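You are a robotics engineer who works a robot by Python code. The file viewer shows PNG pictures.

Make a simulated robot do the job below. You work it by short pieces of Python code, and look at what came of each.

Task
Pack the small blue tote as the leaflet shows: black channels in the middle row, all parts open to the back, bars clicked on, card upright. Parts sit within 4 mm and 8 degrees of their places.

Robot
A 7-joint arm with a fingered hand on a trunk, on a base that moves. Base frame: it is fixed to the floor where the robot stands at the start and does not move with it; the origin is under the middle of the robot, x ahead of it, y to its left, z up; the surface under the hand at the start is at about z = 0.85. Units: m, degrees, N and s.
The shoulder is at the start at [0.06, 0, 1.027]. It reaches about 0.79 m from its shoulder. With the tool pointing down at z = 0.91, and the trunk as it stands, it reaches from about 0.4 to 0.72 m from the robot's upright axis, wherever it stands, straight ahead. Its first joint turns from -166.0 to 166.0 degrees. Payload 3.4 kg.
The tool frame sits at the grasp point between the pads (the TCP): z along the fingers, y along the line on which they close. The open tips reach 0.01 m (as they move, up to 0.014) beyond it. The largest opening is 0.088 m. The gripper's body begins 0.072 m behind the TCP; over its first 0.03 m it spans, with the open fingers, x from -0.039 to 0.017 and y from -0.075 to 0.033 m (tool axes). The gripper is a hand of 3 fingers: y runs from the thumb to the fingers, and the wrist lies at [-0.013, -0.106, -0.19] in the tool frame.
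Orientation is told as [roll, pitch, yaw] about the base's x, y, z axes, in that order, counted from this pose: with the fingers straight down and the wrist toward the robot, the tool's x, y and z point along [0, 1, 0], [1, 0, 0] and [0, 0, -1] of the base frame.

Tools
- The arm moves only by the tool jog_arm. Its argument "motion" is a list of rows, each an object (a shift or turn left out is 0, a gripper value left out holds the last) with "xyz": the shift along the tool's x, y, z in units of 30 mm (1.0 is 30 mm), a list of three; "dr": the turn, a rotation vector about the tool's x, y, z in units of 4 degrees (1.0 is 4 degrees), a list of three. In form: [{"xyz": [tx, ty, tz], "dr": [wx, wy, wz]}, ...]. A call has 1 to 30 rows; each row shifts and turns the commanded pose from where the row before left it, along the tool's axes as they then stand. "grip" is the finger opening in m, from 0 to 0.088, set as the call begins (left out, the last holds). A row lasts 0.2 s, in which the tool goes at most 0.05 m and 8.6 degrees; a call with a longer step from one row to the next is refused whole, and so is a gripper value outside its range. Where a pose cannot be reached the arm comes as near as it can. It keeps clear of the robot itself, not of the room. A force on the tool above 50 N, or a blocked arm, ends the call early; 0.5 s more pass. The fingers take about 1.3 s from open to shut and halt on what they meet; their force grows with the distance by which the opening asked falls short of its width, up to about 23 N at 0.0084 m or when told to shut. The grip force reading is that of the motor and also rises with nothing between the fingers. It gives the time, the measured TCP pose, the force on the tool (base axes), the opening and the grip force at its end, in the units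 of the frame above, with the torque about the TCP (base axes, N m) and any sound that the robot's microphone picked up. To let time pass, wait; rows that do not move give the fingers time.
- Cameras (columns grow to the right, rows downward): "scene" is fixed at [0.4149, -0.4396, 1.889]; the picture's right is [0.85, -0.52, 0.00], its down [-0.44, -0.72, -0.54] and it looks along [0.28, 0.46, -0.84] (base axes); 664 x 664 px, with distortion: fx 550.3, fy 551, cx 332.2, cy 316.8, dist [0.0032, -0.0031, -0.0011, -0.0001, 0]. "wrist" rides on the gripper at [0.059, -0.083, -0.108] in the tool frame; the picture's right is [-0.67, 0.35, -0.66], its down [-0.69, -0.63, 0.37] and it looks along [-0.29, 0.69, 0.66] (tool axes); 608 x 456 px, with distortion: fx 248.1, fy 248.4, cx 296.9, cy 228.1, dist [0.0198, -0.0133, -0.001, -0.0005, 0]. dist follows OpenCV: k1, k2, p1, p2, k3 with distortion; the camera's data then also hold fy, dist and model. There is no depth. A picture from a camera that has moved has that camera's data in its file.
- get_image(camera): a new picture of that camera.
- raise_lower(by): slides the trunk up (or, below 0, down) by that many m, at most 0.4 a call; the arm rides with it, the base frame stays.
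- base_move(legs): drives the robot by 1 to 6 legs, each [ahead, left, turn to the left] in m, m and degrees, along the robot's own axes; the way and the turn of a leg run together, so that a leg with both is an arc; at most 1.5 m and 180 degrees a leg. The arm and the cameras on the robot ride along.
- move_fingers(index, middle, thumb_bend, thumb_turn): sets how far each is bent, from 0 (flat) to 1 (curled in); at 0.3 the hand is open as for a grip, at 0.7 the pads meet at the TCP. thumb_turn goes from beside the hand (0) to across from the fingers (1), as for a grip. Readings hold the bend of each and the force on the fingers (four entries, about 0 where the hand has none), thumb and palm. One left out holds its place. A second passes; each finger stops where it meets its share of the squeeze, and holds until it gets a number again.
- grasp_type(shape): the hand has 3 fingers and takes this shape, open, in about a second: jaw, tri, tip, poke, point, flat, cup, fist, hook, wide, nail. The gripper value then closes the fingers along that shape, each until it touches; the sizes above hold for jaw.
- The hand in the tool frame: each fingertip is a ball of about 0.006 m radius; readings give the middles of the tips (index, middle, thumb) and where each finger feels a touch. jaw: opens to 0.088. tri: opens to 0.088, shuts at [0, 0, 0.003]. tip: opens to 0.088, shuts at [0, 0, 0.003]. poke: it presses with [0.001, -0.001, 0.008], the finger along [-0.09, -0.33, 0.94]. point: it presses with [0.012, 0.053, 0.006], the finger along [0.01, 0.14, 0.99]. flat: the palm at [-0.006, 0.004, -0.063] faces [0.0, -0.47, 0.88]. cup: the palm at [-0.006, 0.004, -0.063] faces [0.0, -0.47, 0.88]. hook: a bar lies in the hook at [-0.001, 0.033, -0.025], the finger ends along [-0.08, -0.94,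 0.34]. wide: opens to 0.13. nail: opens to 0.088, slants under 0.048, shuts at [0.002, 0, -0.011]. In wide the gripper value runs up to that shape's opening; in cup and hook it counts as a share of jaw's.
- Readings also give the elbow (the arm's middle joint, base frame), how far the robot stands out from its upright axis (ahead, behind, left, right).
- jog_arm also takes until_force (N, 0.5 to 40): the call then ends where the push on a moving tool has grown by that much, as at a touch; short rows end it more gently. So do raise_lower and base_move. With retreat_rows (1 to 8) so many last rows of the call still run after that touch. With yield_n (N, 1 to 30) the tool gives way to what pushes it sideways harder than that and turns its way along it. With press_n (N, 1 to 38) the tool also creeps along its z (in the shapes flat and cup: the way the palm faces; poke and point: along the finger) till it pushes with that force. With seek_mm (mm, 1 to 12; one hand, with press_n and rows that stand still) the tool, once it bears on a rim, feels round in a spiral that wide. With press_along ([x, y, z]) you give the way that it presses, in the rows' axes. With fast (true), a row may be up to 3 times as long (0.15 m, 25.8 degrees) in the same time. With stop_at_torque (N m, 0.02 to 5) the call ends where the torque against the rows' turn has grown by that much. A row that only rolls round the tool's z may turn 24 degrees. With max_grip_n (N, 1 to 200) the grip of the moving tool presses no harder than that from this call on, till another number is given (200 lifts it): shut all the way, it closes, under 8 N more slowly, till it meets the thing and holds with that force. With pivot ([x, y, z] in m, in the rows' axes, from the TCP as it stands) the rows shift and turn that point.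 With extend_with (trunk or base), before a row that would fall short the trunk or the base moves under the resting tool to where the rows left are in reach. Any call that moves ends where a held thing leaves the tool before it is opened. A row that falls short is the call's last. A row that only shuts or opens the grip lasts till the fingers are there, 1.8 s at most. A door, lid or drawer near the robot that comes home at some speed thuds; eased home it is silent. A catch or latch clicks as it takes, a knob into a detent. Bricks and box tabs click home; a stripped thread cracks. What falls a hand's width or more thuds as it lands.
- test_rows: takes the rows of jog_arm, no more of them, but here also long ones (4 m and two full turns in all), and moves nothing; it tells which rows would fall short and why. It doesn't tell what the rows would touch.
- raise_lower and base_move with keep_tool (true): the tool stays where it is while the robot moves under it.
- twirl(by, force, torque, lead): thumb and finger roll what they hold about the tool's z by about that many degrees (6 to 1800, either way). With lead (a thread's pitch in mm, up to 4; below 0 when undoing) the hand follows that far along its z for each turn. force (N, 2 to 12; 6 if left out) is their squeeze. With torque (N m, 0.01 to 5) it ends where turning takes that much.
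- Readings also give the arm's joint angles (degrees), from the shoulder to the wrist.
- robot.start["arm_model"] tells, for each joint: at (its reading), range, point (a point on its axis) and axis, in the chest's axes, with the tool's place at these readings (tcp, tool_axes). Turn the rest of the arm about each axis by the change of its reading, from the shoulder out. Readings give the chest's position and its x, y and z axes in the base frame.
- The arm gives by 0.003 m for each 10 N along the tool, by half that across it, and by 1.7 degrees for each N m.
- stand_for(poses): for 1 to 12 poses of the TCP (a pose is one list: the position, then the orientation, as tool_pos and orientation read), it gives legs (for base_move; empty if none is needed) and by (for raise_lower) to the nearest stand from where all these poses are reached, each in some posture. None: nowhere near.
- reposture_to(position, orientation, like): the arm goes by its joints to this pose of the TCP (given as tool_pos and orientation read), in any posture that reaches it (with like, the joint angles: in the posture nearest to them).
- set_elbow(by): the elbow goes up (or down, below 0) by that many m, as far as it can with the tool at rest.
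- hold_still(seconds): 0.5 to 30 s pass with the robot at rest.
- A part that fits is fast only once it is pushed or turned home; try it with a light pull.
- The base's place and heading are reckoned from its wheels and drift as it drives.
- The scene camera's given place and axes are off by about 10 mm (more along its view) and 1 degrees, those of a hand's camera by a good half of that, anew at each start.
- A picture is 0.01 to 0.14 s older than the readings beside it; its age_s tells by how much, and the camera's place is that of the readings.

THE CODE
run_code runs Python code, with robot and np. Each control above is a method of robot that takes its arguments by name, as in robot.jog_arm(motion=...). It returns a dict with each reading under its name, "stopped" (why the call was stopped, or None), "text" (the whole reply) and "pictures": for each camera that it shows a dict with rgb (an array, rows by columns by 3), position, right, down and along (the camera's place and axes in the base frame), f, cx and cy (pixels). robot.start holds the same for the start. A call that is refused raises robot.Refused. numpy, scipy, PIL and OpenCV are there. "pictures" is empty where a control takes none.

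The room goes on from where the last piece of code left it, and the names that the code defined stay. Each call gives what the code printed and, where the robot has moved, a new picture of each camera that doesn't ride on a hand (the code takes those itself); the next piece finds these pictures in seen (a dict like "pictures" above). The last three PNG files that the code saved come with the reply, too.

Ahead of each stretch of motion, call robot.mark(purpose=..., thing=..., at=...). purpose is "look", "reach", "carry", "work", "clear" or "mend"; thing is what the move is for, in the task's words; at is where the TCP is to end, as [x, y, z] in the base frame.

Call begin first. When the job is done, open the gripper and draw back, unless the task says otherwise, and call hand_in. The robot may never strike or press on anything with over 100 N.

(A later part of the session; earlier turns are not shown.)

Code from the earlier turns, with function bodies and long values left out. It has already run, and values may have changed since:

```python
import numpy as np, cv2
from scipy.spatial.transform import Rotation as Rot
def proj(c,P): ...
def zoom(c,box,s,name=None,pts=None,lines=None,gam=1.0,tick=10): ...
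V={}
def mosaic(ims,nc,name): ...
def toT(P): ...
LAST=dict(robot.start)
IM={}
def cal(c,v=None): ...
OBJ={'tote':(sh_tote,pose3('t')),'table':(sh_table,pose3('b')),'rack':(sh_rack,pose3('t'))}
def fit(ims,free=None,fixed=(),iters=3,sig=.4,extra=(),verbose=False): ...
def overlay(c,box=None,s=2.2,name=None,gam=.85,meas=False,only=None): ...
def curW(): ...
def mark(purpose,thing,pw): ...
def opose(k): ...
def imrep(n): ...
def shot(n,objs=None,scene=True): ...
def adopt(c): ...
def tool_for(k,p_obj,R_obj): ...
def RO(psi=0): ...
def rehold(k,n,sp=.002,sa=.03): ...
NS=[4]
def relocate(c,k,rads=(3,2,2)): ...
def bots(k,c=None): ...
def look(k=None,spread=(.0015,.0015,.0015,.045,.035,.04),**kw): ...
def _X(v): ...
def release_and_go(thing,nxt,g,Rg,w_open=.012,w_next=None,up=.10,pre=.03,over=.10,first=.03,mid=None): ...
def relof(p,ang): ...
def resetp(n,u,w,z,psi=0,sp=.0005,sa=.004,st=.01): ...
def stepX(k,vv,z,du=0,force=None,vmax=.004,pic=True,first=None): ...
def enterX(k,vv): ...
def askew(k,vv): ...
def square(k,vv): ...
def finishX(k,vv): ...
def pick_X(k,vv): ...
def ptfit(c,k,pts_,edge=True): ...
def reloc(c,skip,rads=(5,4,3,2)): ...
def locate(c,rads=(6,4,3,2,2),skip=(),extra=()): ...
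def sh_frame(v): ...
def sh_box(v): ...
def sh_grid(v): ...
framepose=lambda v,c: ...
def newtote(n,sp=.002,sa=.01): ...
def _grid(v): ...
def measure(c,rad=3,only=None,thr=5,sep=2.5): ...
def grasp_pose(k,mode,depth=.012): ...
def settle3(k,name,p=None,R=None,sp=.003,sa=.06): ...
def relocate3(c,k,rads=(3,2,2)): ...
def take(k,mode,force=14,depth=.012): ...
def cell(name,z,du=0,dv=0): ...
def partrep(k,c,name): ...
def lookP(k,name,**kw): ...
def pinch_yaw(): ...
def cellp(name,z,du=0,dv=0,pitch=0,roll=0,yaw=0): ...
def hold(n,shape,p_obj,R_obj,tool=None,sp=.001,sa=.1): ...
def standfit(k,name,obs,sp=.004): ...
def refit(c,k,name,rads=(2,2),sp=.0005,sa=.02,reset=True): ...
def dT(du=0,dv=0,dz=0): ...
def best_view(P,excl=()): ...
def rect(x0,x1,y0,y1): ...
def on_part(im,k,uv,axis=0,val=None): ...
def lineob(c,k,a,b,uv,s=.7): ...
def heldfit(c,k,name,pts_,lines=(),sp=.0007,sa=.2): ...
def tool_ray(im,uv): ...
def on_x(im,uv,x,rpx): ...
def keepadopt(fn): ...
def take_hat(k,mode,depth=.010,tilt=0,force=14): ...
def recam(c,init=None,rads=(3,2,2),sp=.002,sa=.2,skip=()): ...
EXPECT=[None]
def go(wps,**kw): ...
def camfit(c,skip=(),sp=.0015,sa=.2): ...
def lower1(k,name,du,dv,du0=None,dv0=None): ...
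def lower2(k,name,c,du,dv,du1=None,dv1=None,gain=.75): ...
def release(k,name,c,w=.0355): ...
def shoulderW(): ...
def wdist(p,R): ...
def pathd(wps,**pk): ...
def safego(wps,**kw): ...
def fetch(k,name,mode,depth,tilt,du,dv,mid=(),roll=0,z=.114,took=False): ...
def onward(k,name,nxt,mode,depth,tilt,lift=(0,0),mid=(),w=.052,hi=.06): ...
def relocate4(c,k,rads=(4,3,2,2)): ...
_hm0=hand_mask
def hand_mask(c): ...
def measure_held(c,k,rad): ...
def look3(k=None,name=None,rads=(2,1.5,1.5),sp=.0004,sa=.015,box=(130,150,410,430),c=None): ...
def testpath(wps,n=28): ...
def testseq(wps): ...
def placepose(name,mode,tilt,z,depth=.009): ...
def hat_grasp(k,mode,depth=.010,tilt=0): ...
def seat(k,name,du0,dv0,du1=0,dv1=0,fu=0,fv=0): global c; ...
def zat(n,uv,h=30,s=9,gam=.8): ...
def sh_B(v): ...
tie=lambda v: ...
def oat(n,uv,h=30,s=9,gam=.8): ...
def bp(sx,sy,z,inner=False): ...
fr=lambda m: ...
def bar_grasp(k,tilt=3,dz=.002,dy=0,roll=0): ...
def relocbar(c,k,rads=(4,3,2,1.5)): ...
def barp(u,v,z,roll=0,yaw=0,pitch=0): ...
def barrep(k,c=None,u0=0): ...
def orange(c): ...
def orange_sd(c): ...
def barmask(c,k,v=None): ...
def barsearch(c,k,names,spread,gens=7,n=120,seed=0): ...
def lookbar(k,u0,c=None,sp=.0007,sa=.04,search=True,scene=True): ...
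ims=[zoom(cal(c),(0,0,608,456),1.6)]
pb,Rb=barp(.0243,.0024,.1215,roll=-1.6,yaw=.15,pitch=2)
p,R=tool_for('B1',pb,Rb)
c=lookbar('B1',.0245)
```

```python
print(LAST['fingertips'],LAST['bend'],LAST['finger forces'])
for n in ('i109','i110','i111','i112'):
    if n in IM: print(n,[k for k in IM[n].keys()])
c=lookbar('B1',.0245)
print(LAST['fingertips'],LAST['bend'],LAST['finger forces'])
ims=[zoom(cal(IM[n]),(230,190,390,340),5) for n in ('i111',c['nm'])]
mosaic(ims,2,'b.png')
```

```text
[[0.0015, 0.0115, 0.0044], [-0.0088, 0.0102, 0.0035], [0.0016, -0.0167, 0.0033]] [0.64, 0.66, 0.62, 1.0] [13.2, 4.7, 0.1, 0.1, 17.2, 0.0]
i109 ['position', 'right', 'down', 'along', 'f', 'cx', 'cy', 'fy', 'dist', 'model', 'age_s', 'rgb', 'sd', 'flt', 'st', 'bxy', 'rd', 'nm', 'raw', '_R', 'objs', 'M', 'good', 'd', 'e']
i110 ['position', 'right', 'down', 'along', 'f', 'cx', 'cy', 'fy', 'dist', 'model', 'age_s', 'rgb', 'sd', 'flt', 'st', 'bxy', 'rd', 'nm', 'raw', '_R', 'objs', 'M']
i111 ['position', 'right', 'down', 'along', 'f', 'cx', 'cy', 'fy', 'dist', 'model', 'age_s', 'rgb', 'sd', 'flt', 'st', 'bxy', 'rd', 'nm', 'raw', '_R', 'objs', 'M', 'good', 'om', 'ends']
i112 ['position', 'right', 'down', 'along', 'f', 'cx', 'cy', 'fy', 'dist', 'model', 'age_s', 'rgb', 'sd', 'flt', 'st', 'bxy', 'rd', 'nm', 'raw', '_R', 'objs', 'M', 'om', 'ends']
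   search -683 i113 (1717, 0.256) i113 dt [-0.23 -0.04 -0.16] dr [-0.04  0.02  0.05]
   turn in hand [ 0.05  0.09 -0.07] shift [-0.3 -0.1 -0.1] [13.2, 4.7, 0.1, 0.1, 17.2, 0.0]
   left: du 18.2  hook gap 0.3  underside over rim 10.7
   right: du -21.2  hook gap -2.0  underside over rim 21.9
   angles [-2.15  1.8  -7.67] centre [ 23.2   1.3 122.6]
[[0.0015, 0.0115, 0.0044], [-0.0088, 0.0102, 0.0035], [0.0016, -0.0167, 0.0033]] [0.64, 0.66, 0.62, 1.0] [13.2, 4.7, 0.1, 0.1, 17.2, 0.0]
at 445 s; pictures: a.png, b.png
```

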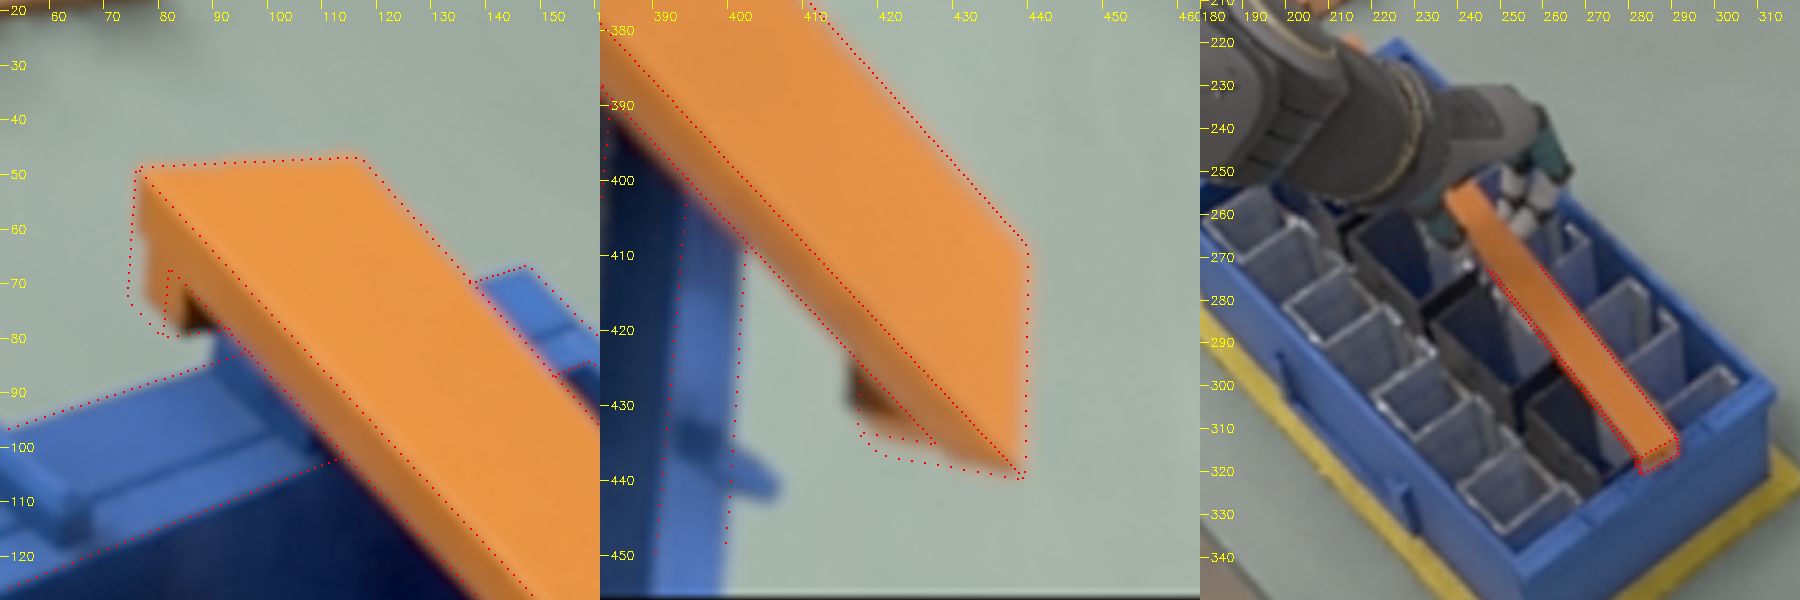

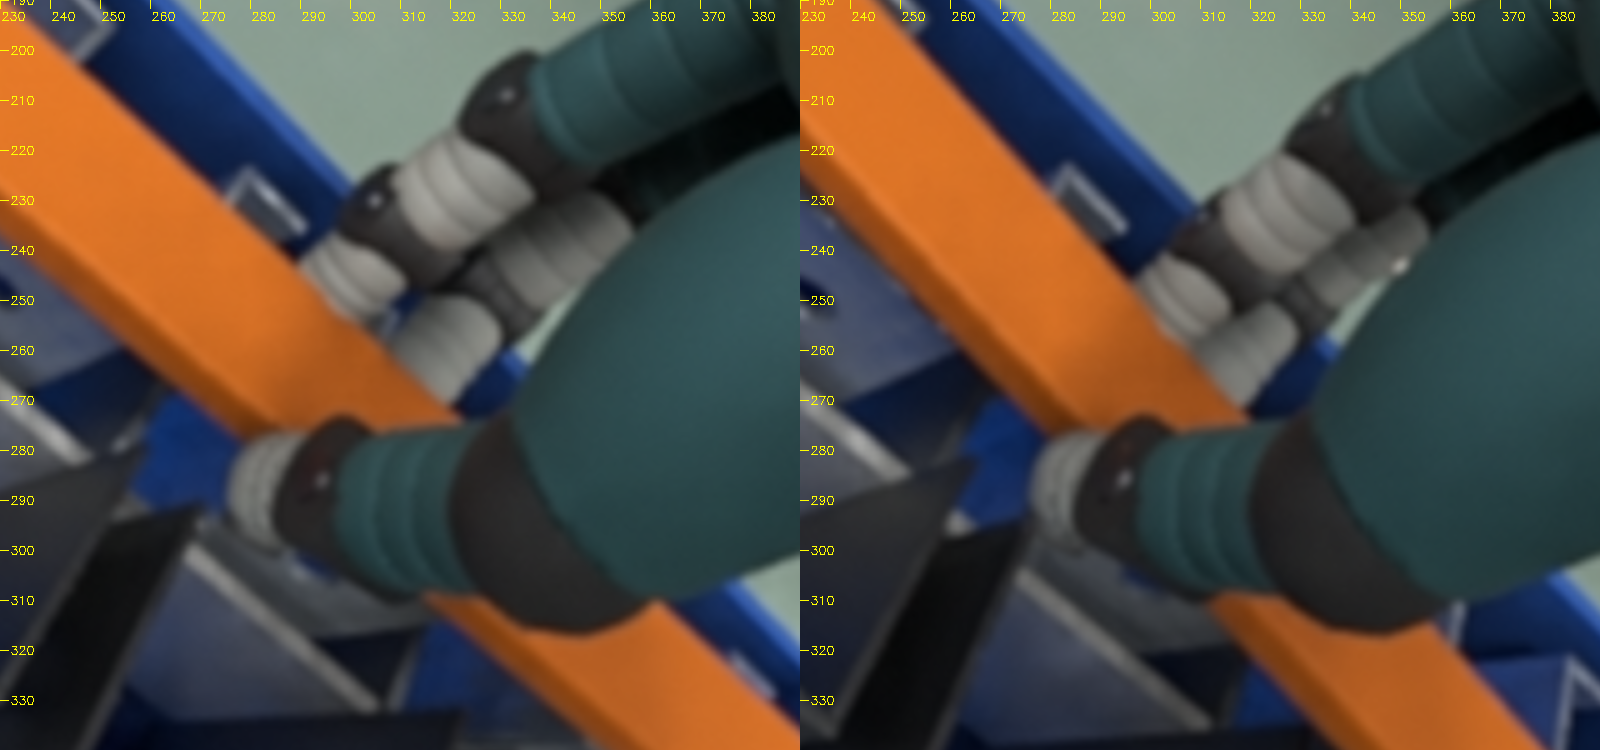

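```python
pb,Rb=barp(.0243,.0022,.1255,roll=-1.6,yaw=0,pitch=1.5)
p,R=tool_for('B1',pb,Rb); p0,R0_=curW()
mark('mend','orange bar',p)
print(testseq([(p0+[0,0,.004],R0_),(p,R)]))
r=safego([(p0+[0,0,.004],R0_),(p,R)],vmax=.008,wmax=3,blend=.003,kw=dict(until_force=3))
c=lookbar('B1',.0245); print(LAST['fingertips'])
```

```text
[np.float64(0.293), np.float64(0.287)] every row is in reach

None
   wrist distance 0.287..0.292
t 446.8 pos [0.6318, 0.2405, 0.9739] ori [0.5, 0.7, 17.8] F [-0.1, 0.0, -0.7] T [0.0, 0.02, -0.03] w 0.0104 gf 16.1 q [-26.7, 2.1, 5.1, 134.3, -56.2, 17.0, 75.4]  
   {'touch': [[0.002, 0.0079, 0.0042], [-0.0081, 0.0073, 0.0031], [-0.0013, -0.0122, 0.0028]], "joints allow a turn about the tool's z of": [180.0, 0.0]}
   rows 4 err mm [ 3.4  0.4 -0. ] deg [ 0.14 -0.37  0.01] T-frame [ 29.8   4.2 125.1]
   search -1698 i114 (1666, 0.257) i114 dt [-0.91  0.77  0.51] dr [0.02 0.   0.1 ]
   turn in hand [ 0.55 -1.1  -2.26] shift [-0.2  0.2  0.1] [13.2, 6.0, 0.1, 0.0, 18.3, 0.1]
   left: du -4.5  hook gap 1.5  underside over rim 12.0
   right: du 8.2  hook gap -1.0  underside over rim 25.9
   angles [-2.68  1.48  2.37] centre [ 26.5   1.5 125.3]
[[0.0015, 0.0115, 0.0044], [-0.0088, 0.0102, 0.0035], [-0.0009, -0.0161, 0.0035]]
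at 447 s; pictures: scene, a.png
```

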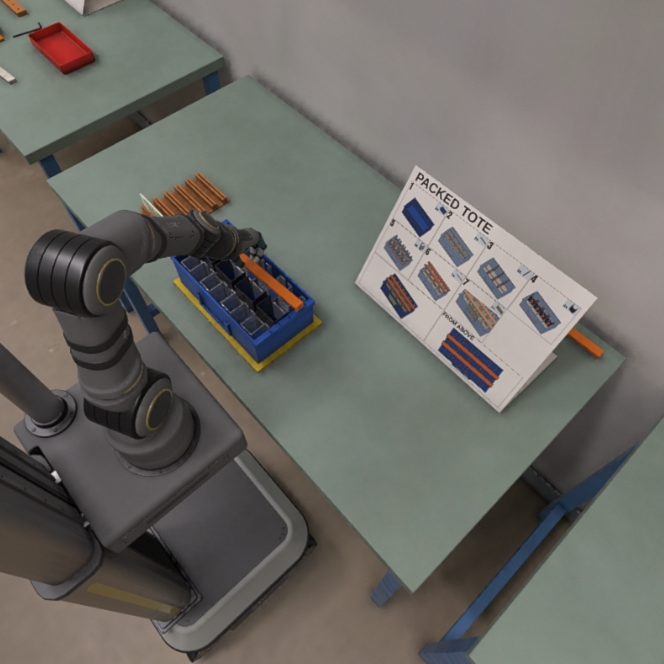

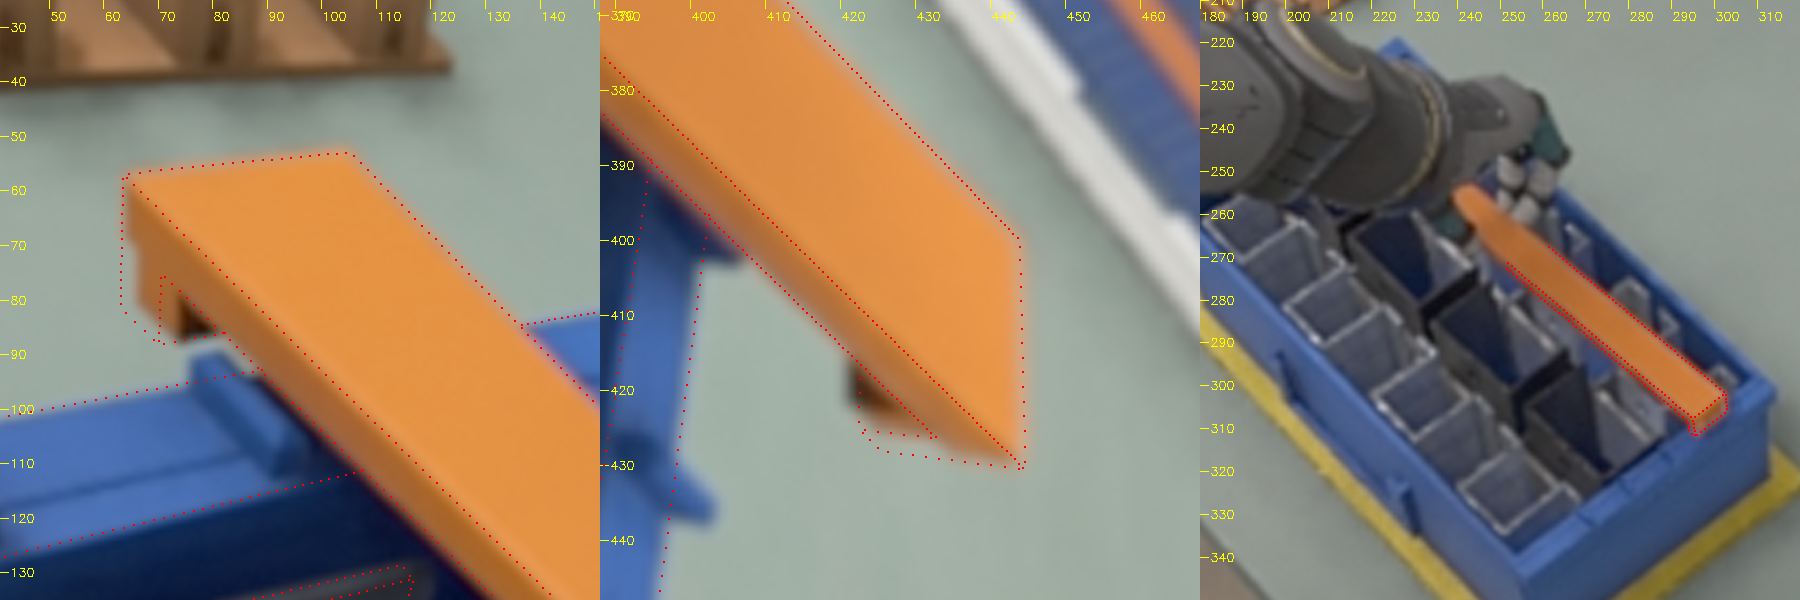

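```python
pb,Rb=barp(.0247,.0025,.1235,roll=-2.3,yaw=0.1,pitch=1.5)
p,R=tool_for('B1',pb,Rb)
mark('carry','orange bar',p)
r=safego([(p,R)],vmax=.004,wmax=1.5,kw=dict(until_force=3))
c=lookbar('B1',.0245); print(LAST['fingertips'])
```

```text
wrist distance 0.286..0.286
t 447.8 pos [0.6309, 0.2405, 0.9723] ori [1.0, 0.8, 15.6] F [-0.2, 1.3, -1.0] T [0.02, 0.04, 0.0] w 0.0105 gf 15.5 q [-27.3, 2.3, 5.2, 134.5, -57.6, 18.1, 79.5]  
   {'touch': [[0.0016, 0.0084, 0.0042], [-0.0088, 0.0082, 0.0035], [-0.002, -0.011, 0.0029]], "joints allow a turn about the tool's z of": [180.0, -10.0]}
   rows 2 err mm [ 2.4 -0.1  0.3] deg [ 0.1   0.19 -0.04] T-frame [ 28.9   4.4 123.5]
   search -1347 i115 (1718, 0.25) i115 dt [-1.22  0.86  0.15] dr [-0.12  0.06  0.06]
   turn in hand [ 0.54  0.5  -5.36] shift [-0.5  0.3  0.1] [12.7, 6.6, 0.0, 0.0, 18.3, 0.0]
   left: du -13.8  hook gap 1.0  underside over rim 12.8
   right: du 15.1  hook gap -1.4  underside over rim 21.5
   angles [-1.68  2.21  5.5 ] centre [ 25.3   1.4 123.4]
[[0.0015, 0.0115, 0.0044], [-0.0087, 0.0118, 0.0032], [-0.0027, -0.0165, 0.003]]
at 448 s; pictures: scene, a.png
```

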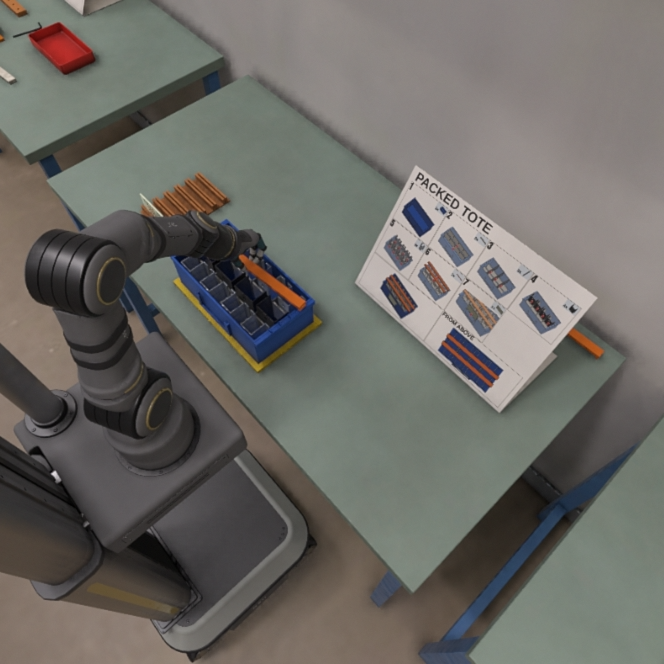

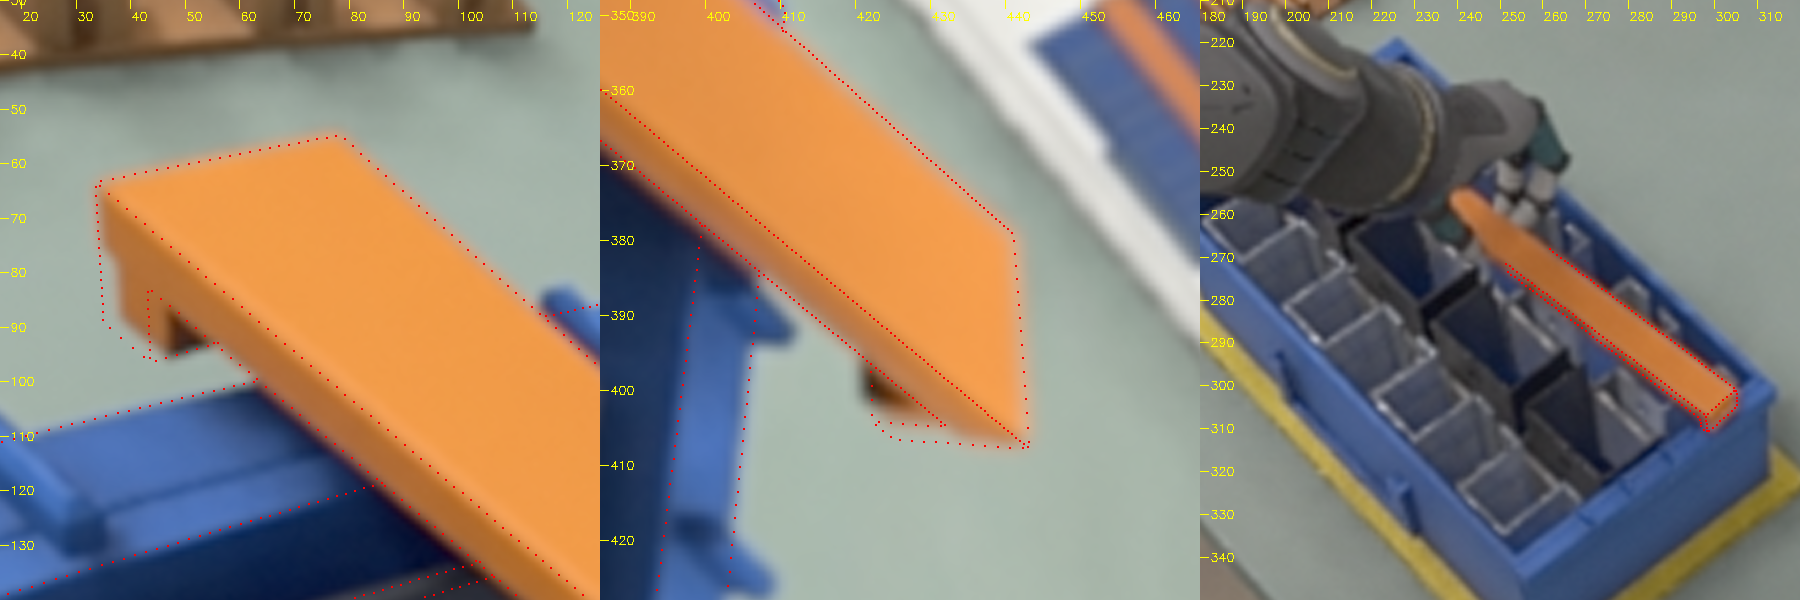

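```python
pb,Rb=barp(.0245,.0028,.1225,roll=-1.8,yaw=0.,pitch=1.7)
p,R=tool_for('B1',pb,Rb)
r=safego([(p,R)],vmax=.004,wmax=1.5,kw=dict(until_force=3))
c=lookbar('B1',.0245); print(LAST['fingertips'])
```

```text
wrist distance 0.287..0.289
t 449.1 pos [0.6303, 0.2401, 0.9716] ori [0.9, 0.3, 10.2] F [-0.6, -0.2, -0.4] T [0.02, 0.02, 0.0] w 0.0098 gf 15.7 q [-28.9, 3.2, 5.9, 133.7, -61.3, 22.8, 89.0]  
   {'touch': [[0.0009, 0.0071, 0.0035], [-0.0081, 0.0073, 0.0022], [-0.0017, -0.0123, 0.0036]], "joints allow a turn about the tool's z of": [180.0, -10.0]}
   rows 4 err mm [ 2.5 -1.3  0.4] deg [ 0.09 -0.05  0.04] T-frame [ 28.3   4.1 122.8]
   search -674 i116 (1718, 0.249) i116 dt [-1.31  0.5  -0.1 ] dr [-0.1   0.05  0.07]
   turn in hand [-0.29 -0.1   1.31] shift [-0.5 -0.2 -0.1] [12.6, 5.1, 0.0, 0.0, 16.8, 0.1]
   left: du 3.7  hook gap 2.3  underside over rim 11.6
   right: du -2.3  hook gap -1.4  underside over rim 22.1
   angles [-2.01  1.39 -1.21] centre [ 25.3   2.1 123.2]
[[0.0019, 0.0109, 0.0034], [-0.0087, 0.0118, 0.0032], [-0.0024, -0.0159, 0.0034]]
at 449 s; pictures: scene, a.png
```

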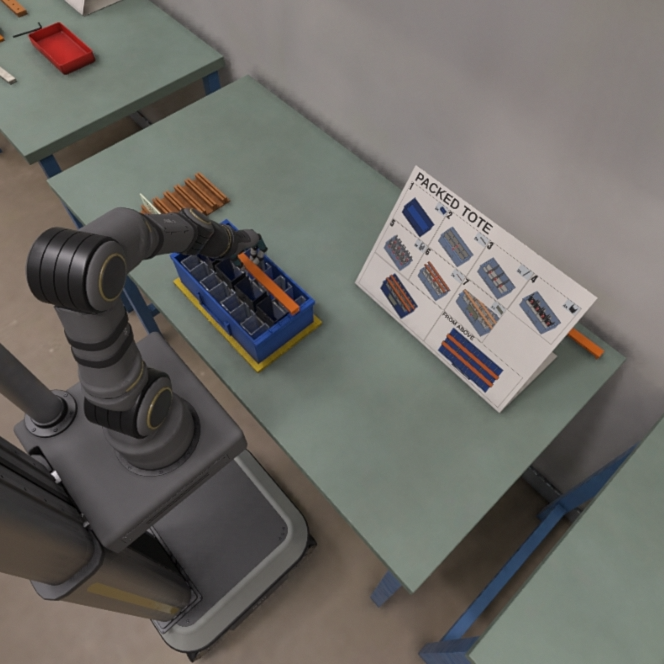

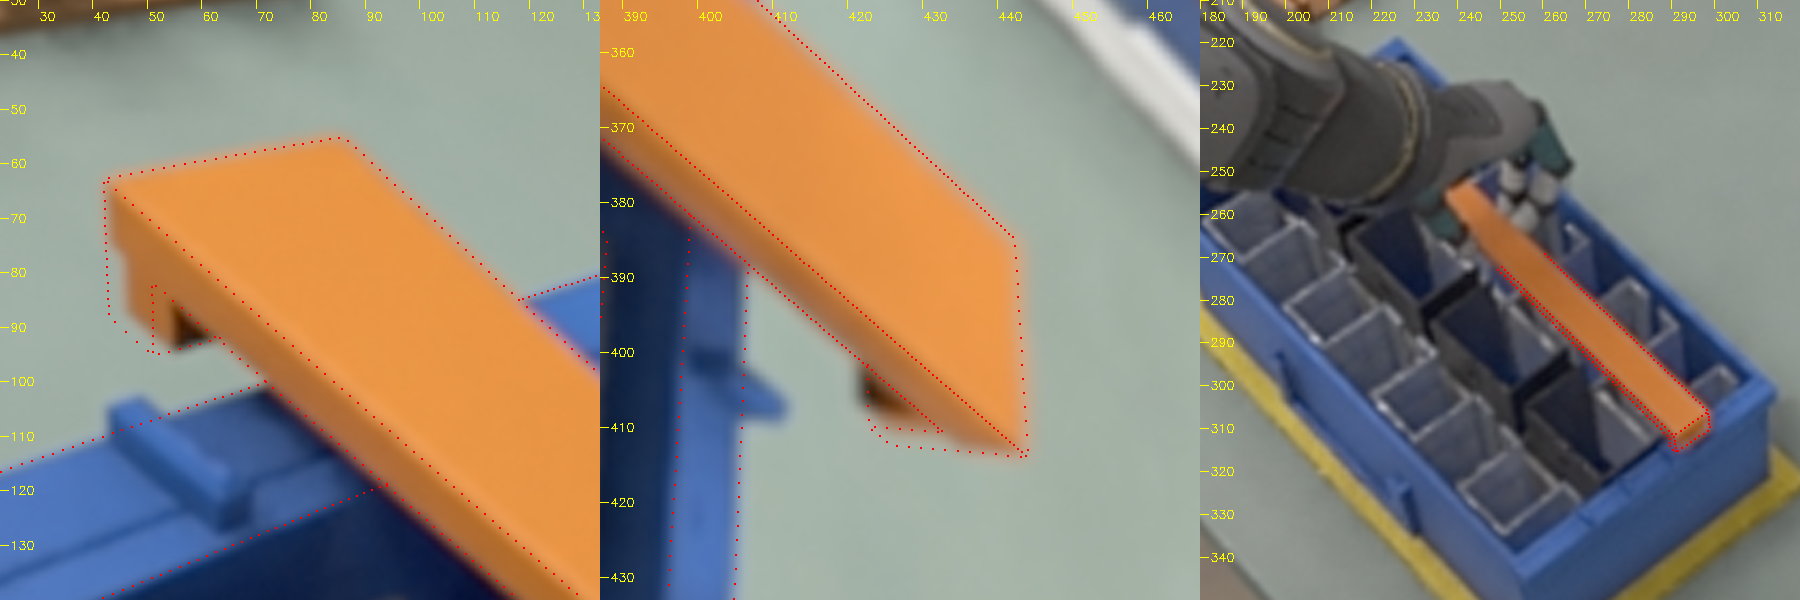

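```python
pb0,Rb0=opose('B1'); t0=toT(pb0)[0]
pb,Rb=barp(.0247,.0024,.1215,roll=-2.0,yaw=-0.1,pitch=1.3); w1=tool_for('B1',pb,Rb)
pb,Rb=barp(.0247,.0022,.1140,roll=-2.0,yaw=-0.1,pitch=1.3); w2=tool_for('B1',pb,Rb)
mark('carry','orange bar',w2[0])
r=safego([w1,w2],vmax=.003,wmax=1.,blend=.001,kw=dict(until_force=3))
c=lookbar('B1',.0245); print(LAST['fingertips'])
```

```text
wrist distance 0.287..0.289
t 450.4 pos [0.6277, 0.2429, 0.9638] ori [0.7, 0.2, 11.4] F [0.5, -0.1, -0.9] T [0.03, -0.01, 0.03] w 0.0095 gf 15.8 q [-29.3, 4.3, 5.7, 134.4, -65.5, 21.5, 92.7]  
   {'touch': [[0.0008, 0.0078, 0.0047], [-0.0092, 0.0089, 0.0033], [-0.0015, -0.0117, 0.0036]], "joints allow a turn about the tool's z of": [180.0, -10.0]}
   rows 4 err mm [-0.6  1.6  1.2] deg [-0.01 -0.04  0.03] T-frame [ 26.3   7.3 115. ]
   search -791 i117 (1700, 0.337) i117 dt [-0.97 -0.06  0.16] dr [ 0.15 -0.04  0.24]
   turn in hand [ 0.13 -0.39  0.58] shift [0.6 0.1 0.2] [12.6, 5.1, 0.0, 0.0, 16.7, 0.0]
   left: du -0.2  hook gap 3.8  underside over rim 2.3
   right: du -2.4  hook gap -2.9  underside over rim 14.1
   angles [-2.27  1.35 -0.48] centre [ 23.4   3.6 114.5]
[[0.0019, 0.0109, 0.0034], [-0.0087, 0.0118, 0.0032], [-0.0024, -0.0159, 0.0034]]
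at 450 s; pictures: scene, a.png
```

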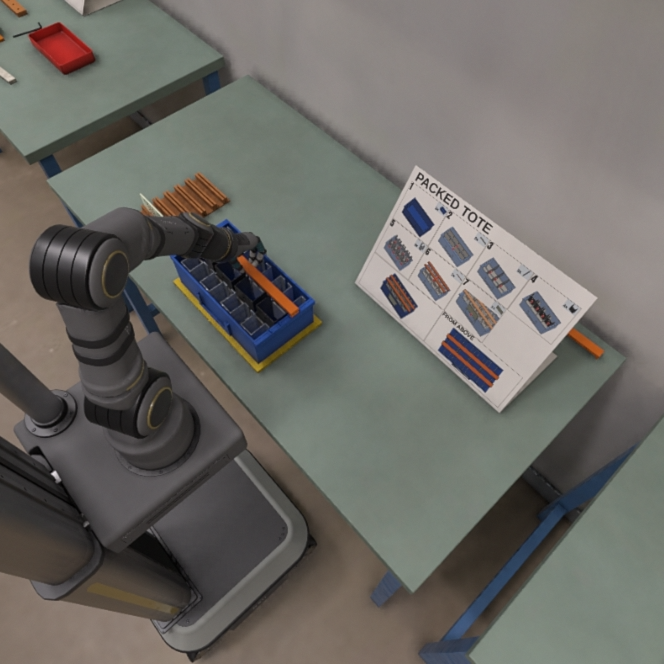

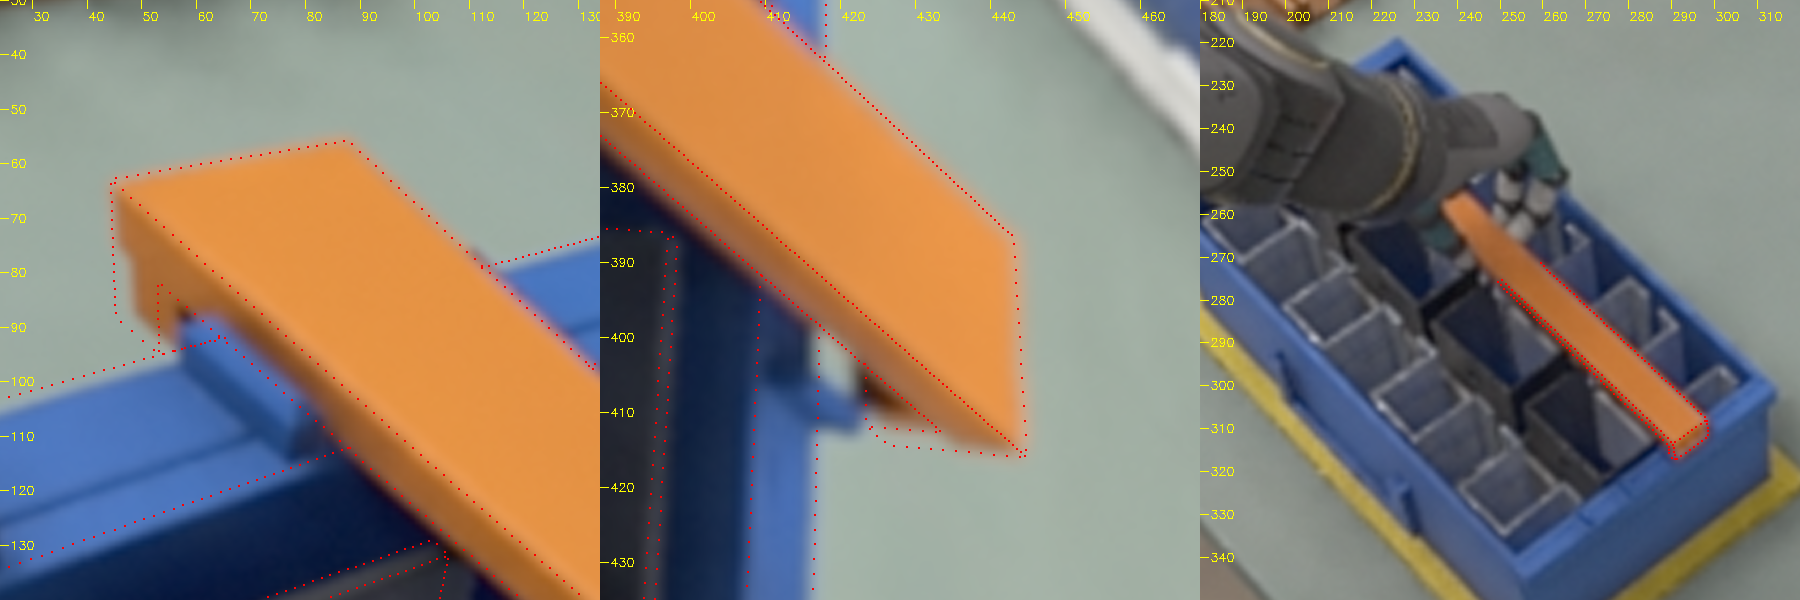

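```python
pb,Rb=barp(.0245,-.0005,.1138,roll=-2.2,yaw=-0.05,pitch=1.3); w2=tool_for('B1',pb,Rb)
r=safego([w2],vmax=.0012,wmax=1.,kw=dict(until_force=2))
c=lookbar('B1',.0245); print(LAST['fingertips'])
```

```text
wrist distance 0.284..0.285
t 451.7 pos [0.6296, 0.2386, 0.9632] ori [1.1, -0.1, 11.7] F [-1.6, -0.2, 0.0] T [-0.03, -0.01, -0.08] w 0.009 gf 15.9 q [-28.8, 4.1, 5.0, 135.1, -67.7, 20.3, 94.0]  
   {'touch': [[0.0064, 0.0081, 0.0042], [-0.0099, 0.0076, 0.0044], [-0.0015, -0.0127, 0.0029]], "joints allow a turn about the tool's z of": [180.0, -10.0]}
   rows 4 err mm [0.9 0.6 0.6] deg [ 0.22 -0.16 -0.31] T-frame [ 27.3   2.8 114.4]
   search -842 i118 (1627, 0.264) i118 dt [-0.93  0.31 -0.06] dr [-0.14  0.06 -0.05]
   turn in hand [ 1.64  1.24 -0.8 ] shift [ 1.4  0.2 -0.1] [12.4, 4.3, 0.0, 0.0, 18.3, 0.0]
   left: du -0.6  hook gap 1.6  underside over rim 5.1
   right: du 1.6  hook gap -0.5  underside over rim 10.1
   angles [-0.97  2.8   0.39] centre [ 25.3   1.1 113.9]
[[0.0069, 0.0098, 0.0042], [-0.0101, 0.0122, 0.004], [-0.0012, -0.0151, 0.0029]]
at 452 s; pictures: scene, a.png
```

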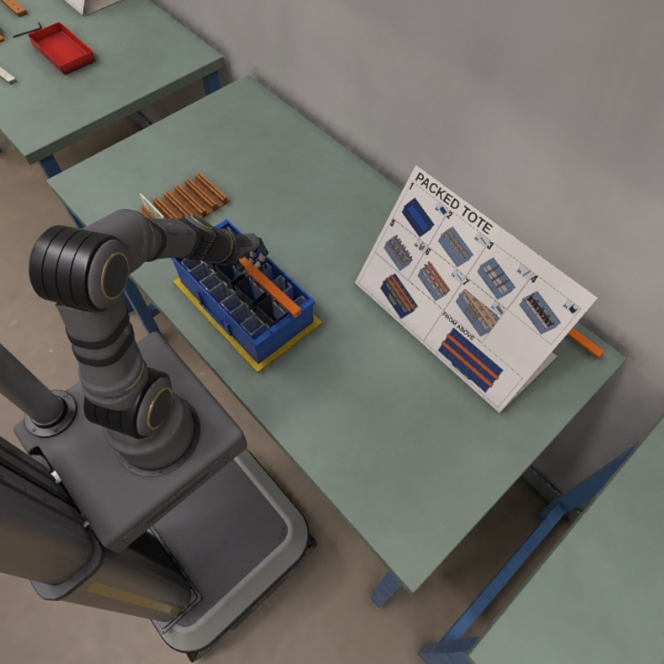

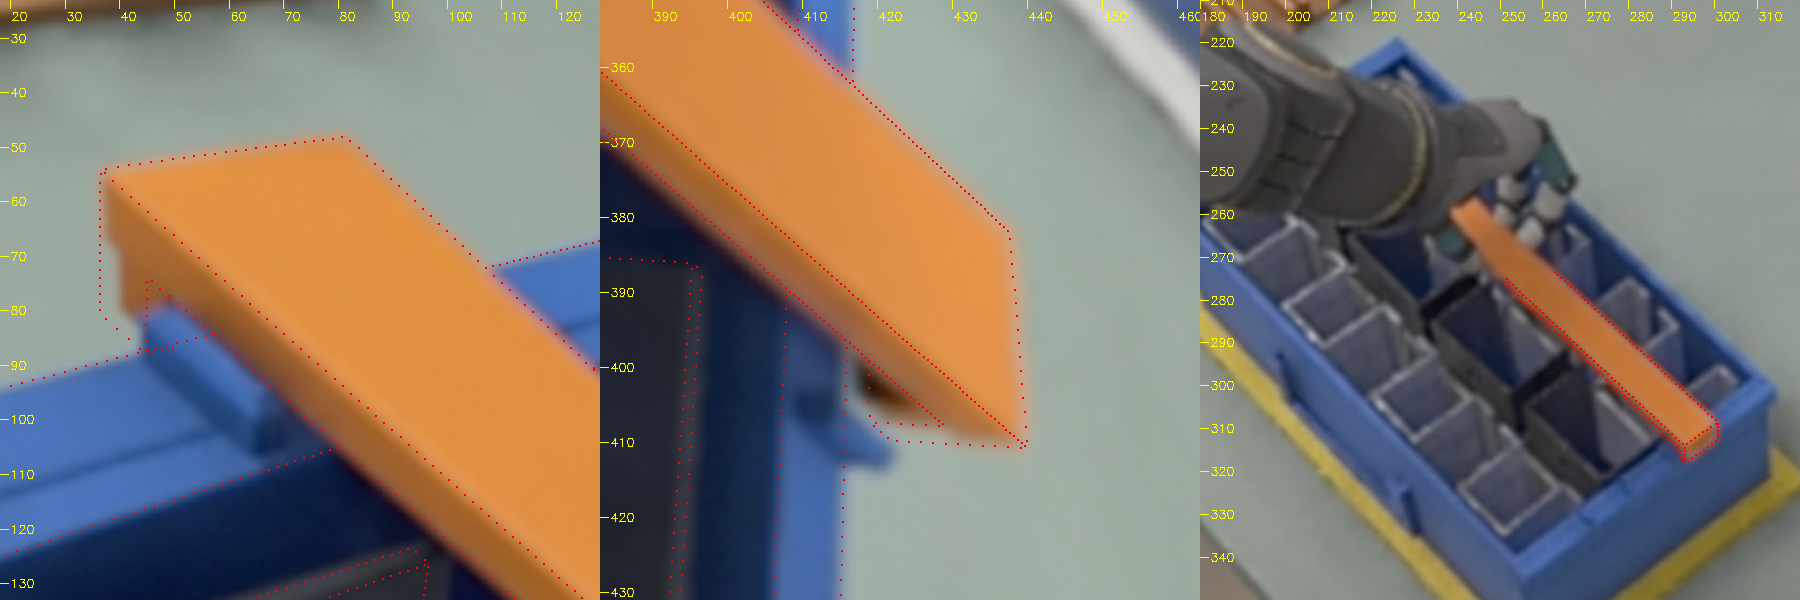

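```python
p0,R0_=curW()
w1=(p0+dT(-.0004,-.0012,-.0005),R0_)
Rn=Rot.from_rotvec(RO()@np.radians([.4,0,-.3])).as_matrix()@R0_
w2=(p0+dT(-.0005,-.0012,-.0055),Rn)
r=safego([w1,w2],vmax=.0015,wmax=1.,blend=.0005,kw=dict(until_force=3))
print(r['text'][:400])
c=lookbar('B1',.0245); print(LAST['fingertips'])
```

```text
wrist distance 0.282..0.283
t 453.1 pos [0.63, 0.2365, 0.9609] ori [1.3, 0.2, 11.5] F [-0.6, -0.8, -1.1] T [0.01, -0.01, -0.02] w 0.0103 gf 16.5 q [-28.6, 4.3, 4.9, 135.2, -67.7, 19.8, 94.0] STOP stopped in row 5: the force on the tool changed by as much as was asked; the commanded pose now lies on the row's line, as far along as the tool got
   {'touch': [[0.0069, 0.0078, 0.0034], [-0.0099, 0.0084, 0.003], [-0.0003, -0.0118, 0.0024]], "joints allow a turn about the tool's z of": [180.0, -10.0], 'stopped in row 5': "the force on the tool changed by as much as was asked; the commanded pose now lies on the row's line, as far along as the tool got"}
   rows 5 err mm [ 1.1 -0.7  3.8] deg [-0.06  0.23  0.23] T-frame [ 27.3   0.6 112.1]
time_s: 453.1
tool_pos: [0.63, 0.2365, 0.9609]
orientation: [1.3, 0.2, 11.5]
force: [-0.6, -0.8, -1.1]
ft_torque: [0.01, -0.01, -0.02]
gripper_width: 0.0103
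grip_force: 16.5
shape: jaw
bend: [0.64, 0.65, 0.62, 1.0]
finger forces: [12.1, 4.5, 0.1, 0.0, 17.3, 0.0]
fingertips: [[0.0069, 0.0098, 0.0042], [-0.0098, 0.0118, 0.0022], [0.0001, -0.016, 0.0027]]
touch: [[0.0069, 0.0078, 0.0034], [-0.0099, 0
   search -1004 i119 (1640, 0.257) i119 dt [-0.25  1.27  0.18] dr [-0.12  0.04 -0.02]
   turn in hand [-0.69 -0.11 -0.27] shift [ 0.3 -0.3 -0. ] [12.1, 4.5, 0.1, 0.0, 17.3, 0.0]
   left: du -1.3  hook gap 0.8  underside over rim 3.6
   right: du 1.7  hook gap 0.3  underside over rim 7.8
   angles [-0.81  2.4   0.55] centre [ 25.    0.3 112. ]
[[0.0069, 0.0098, 0.0042], [-0.0098, 0.0118, 0.0022], [0.0001, -0.016, 0.0027]]
at 453 s; pictures: scene, a.png
```

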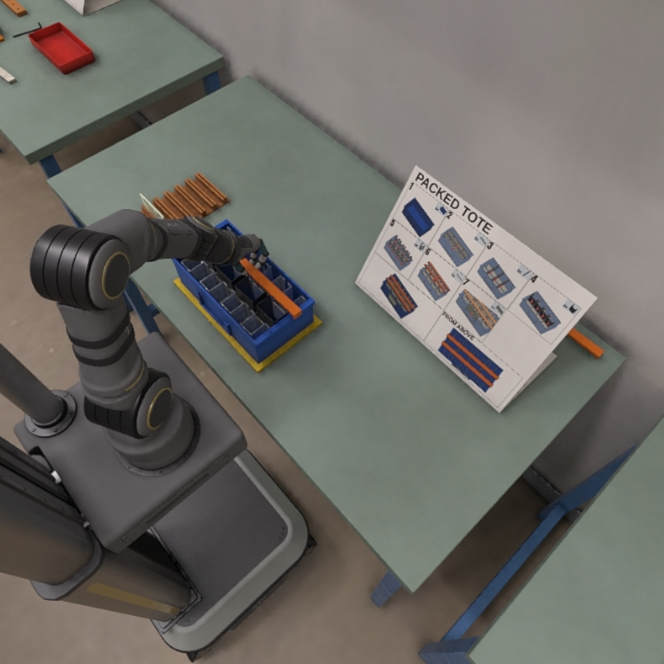

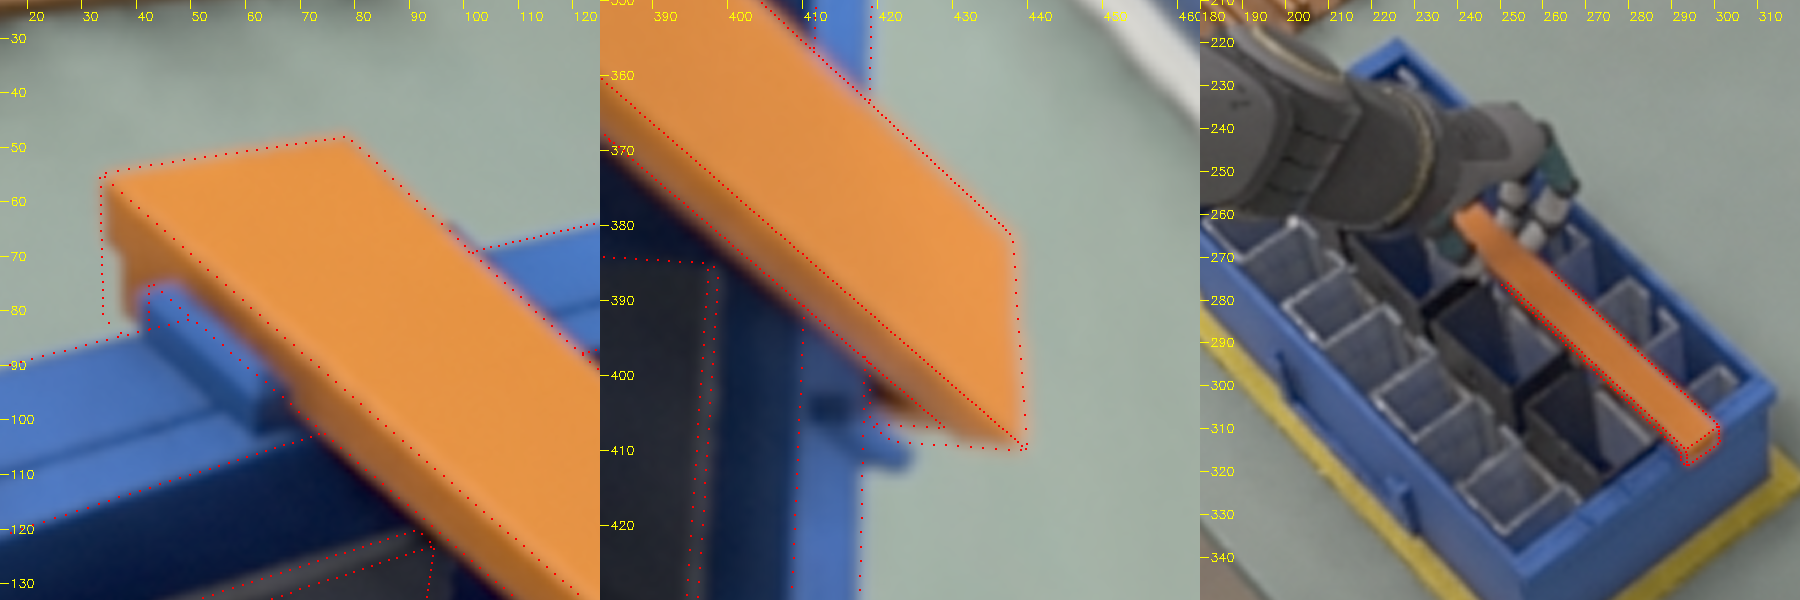

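```python
p0,R0_=curW()
Rn=Rot.from_rotvec(RO()@np.radians([0,-.8,-.5])).as_matrix()@R0_
w1=(p0+dT(-.0001,-.0006,0),Rn)
w2=(p0+dT(-.0001,-.0006,-.005),Rn)
r=safego([w1,w2],vmax=.0012,wmax=1.,blend=.0003,kw=dict(until_force=5))
print([l for l in r['text'].split('\n') if 'sound' in l or 'click' in l])
c=lookbar('B1',.0245); print(LAST['fingertips'])
```

```text
wrist distance 0.281..0.282
t 455.1 pos [0.63, 0.2365, 0.9589] ori [1.3, -0.6, 10.9] F [-2.1, -0.9, 0.6] T [-0.01, 0.01, -0.08] w 0.0105 gf 16.0 q [-29.2, 4.7, 4.6, 135.9, -72.6, 20.1, 99.7] STOP stopped in row 6: the force on the tool changed by as much as was asked; the commanded pose now lies on the row's line, as far along as the tool got
   {'touch': [[0.0065, 0.0076, 0.0047], [-0.0091, 0.0074, 0.0028], [-0.0001, -0.0118, 0.0024]], "joints allow a turn about the tool's z of": [180.0, -20.0], 'heard': 'snap', 'stopped in row 6': "the force on the tool changed by as much as was asked; the commanded pose now lies on the row's line, as far along as the tool got"}
   rows 6 err mm [ 0.6 -0.2  3.2] deg [ 0.13 -0.04 -0.07] T-frame [ 27.3   0.6 110.1]
[]
   search -1130 i120 (1666, 0.276) i120 dt [-1.03  0.7  -1.02] dr [-0.14  0.06  0.02]
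   turn in hand [ 0.29  0.93 -0.11] shift [ 0.3 -0.4 -0.3] [11.7, 4.7, 0.1, 0.0, 18.2, 0.0]
   left: du -1.0  hook gap 0.2  underside over rim 3.0
   right: du -0.2  hook gap 0.9  underside over rim 2.5
   angles [0.09 1.91 0.15] centre [ 24.1  -0.3 109.1]
[[0.0069, 0.0098, 0.0042], [-0.0086, 0.0116, 0.003], [0.0001, -0.016, 0.0027]]
at 455 s; pictures: scene, a.png
```

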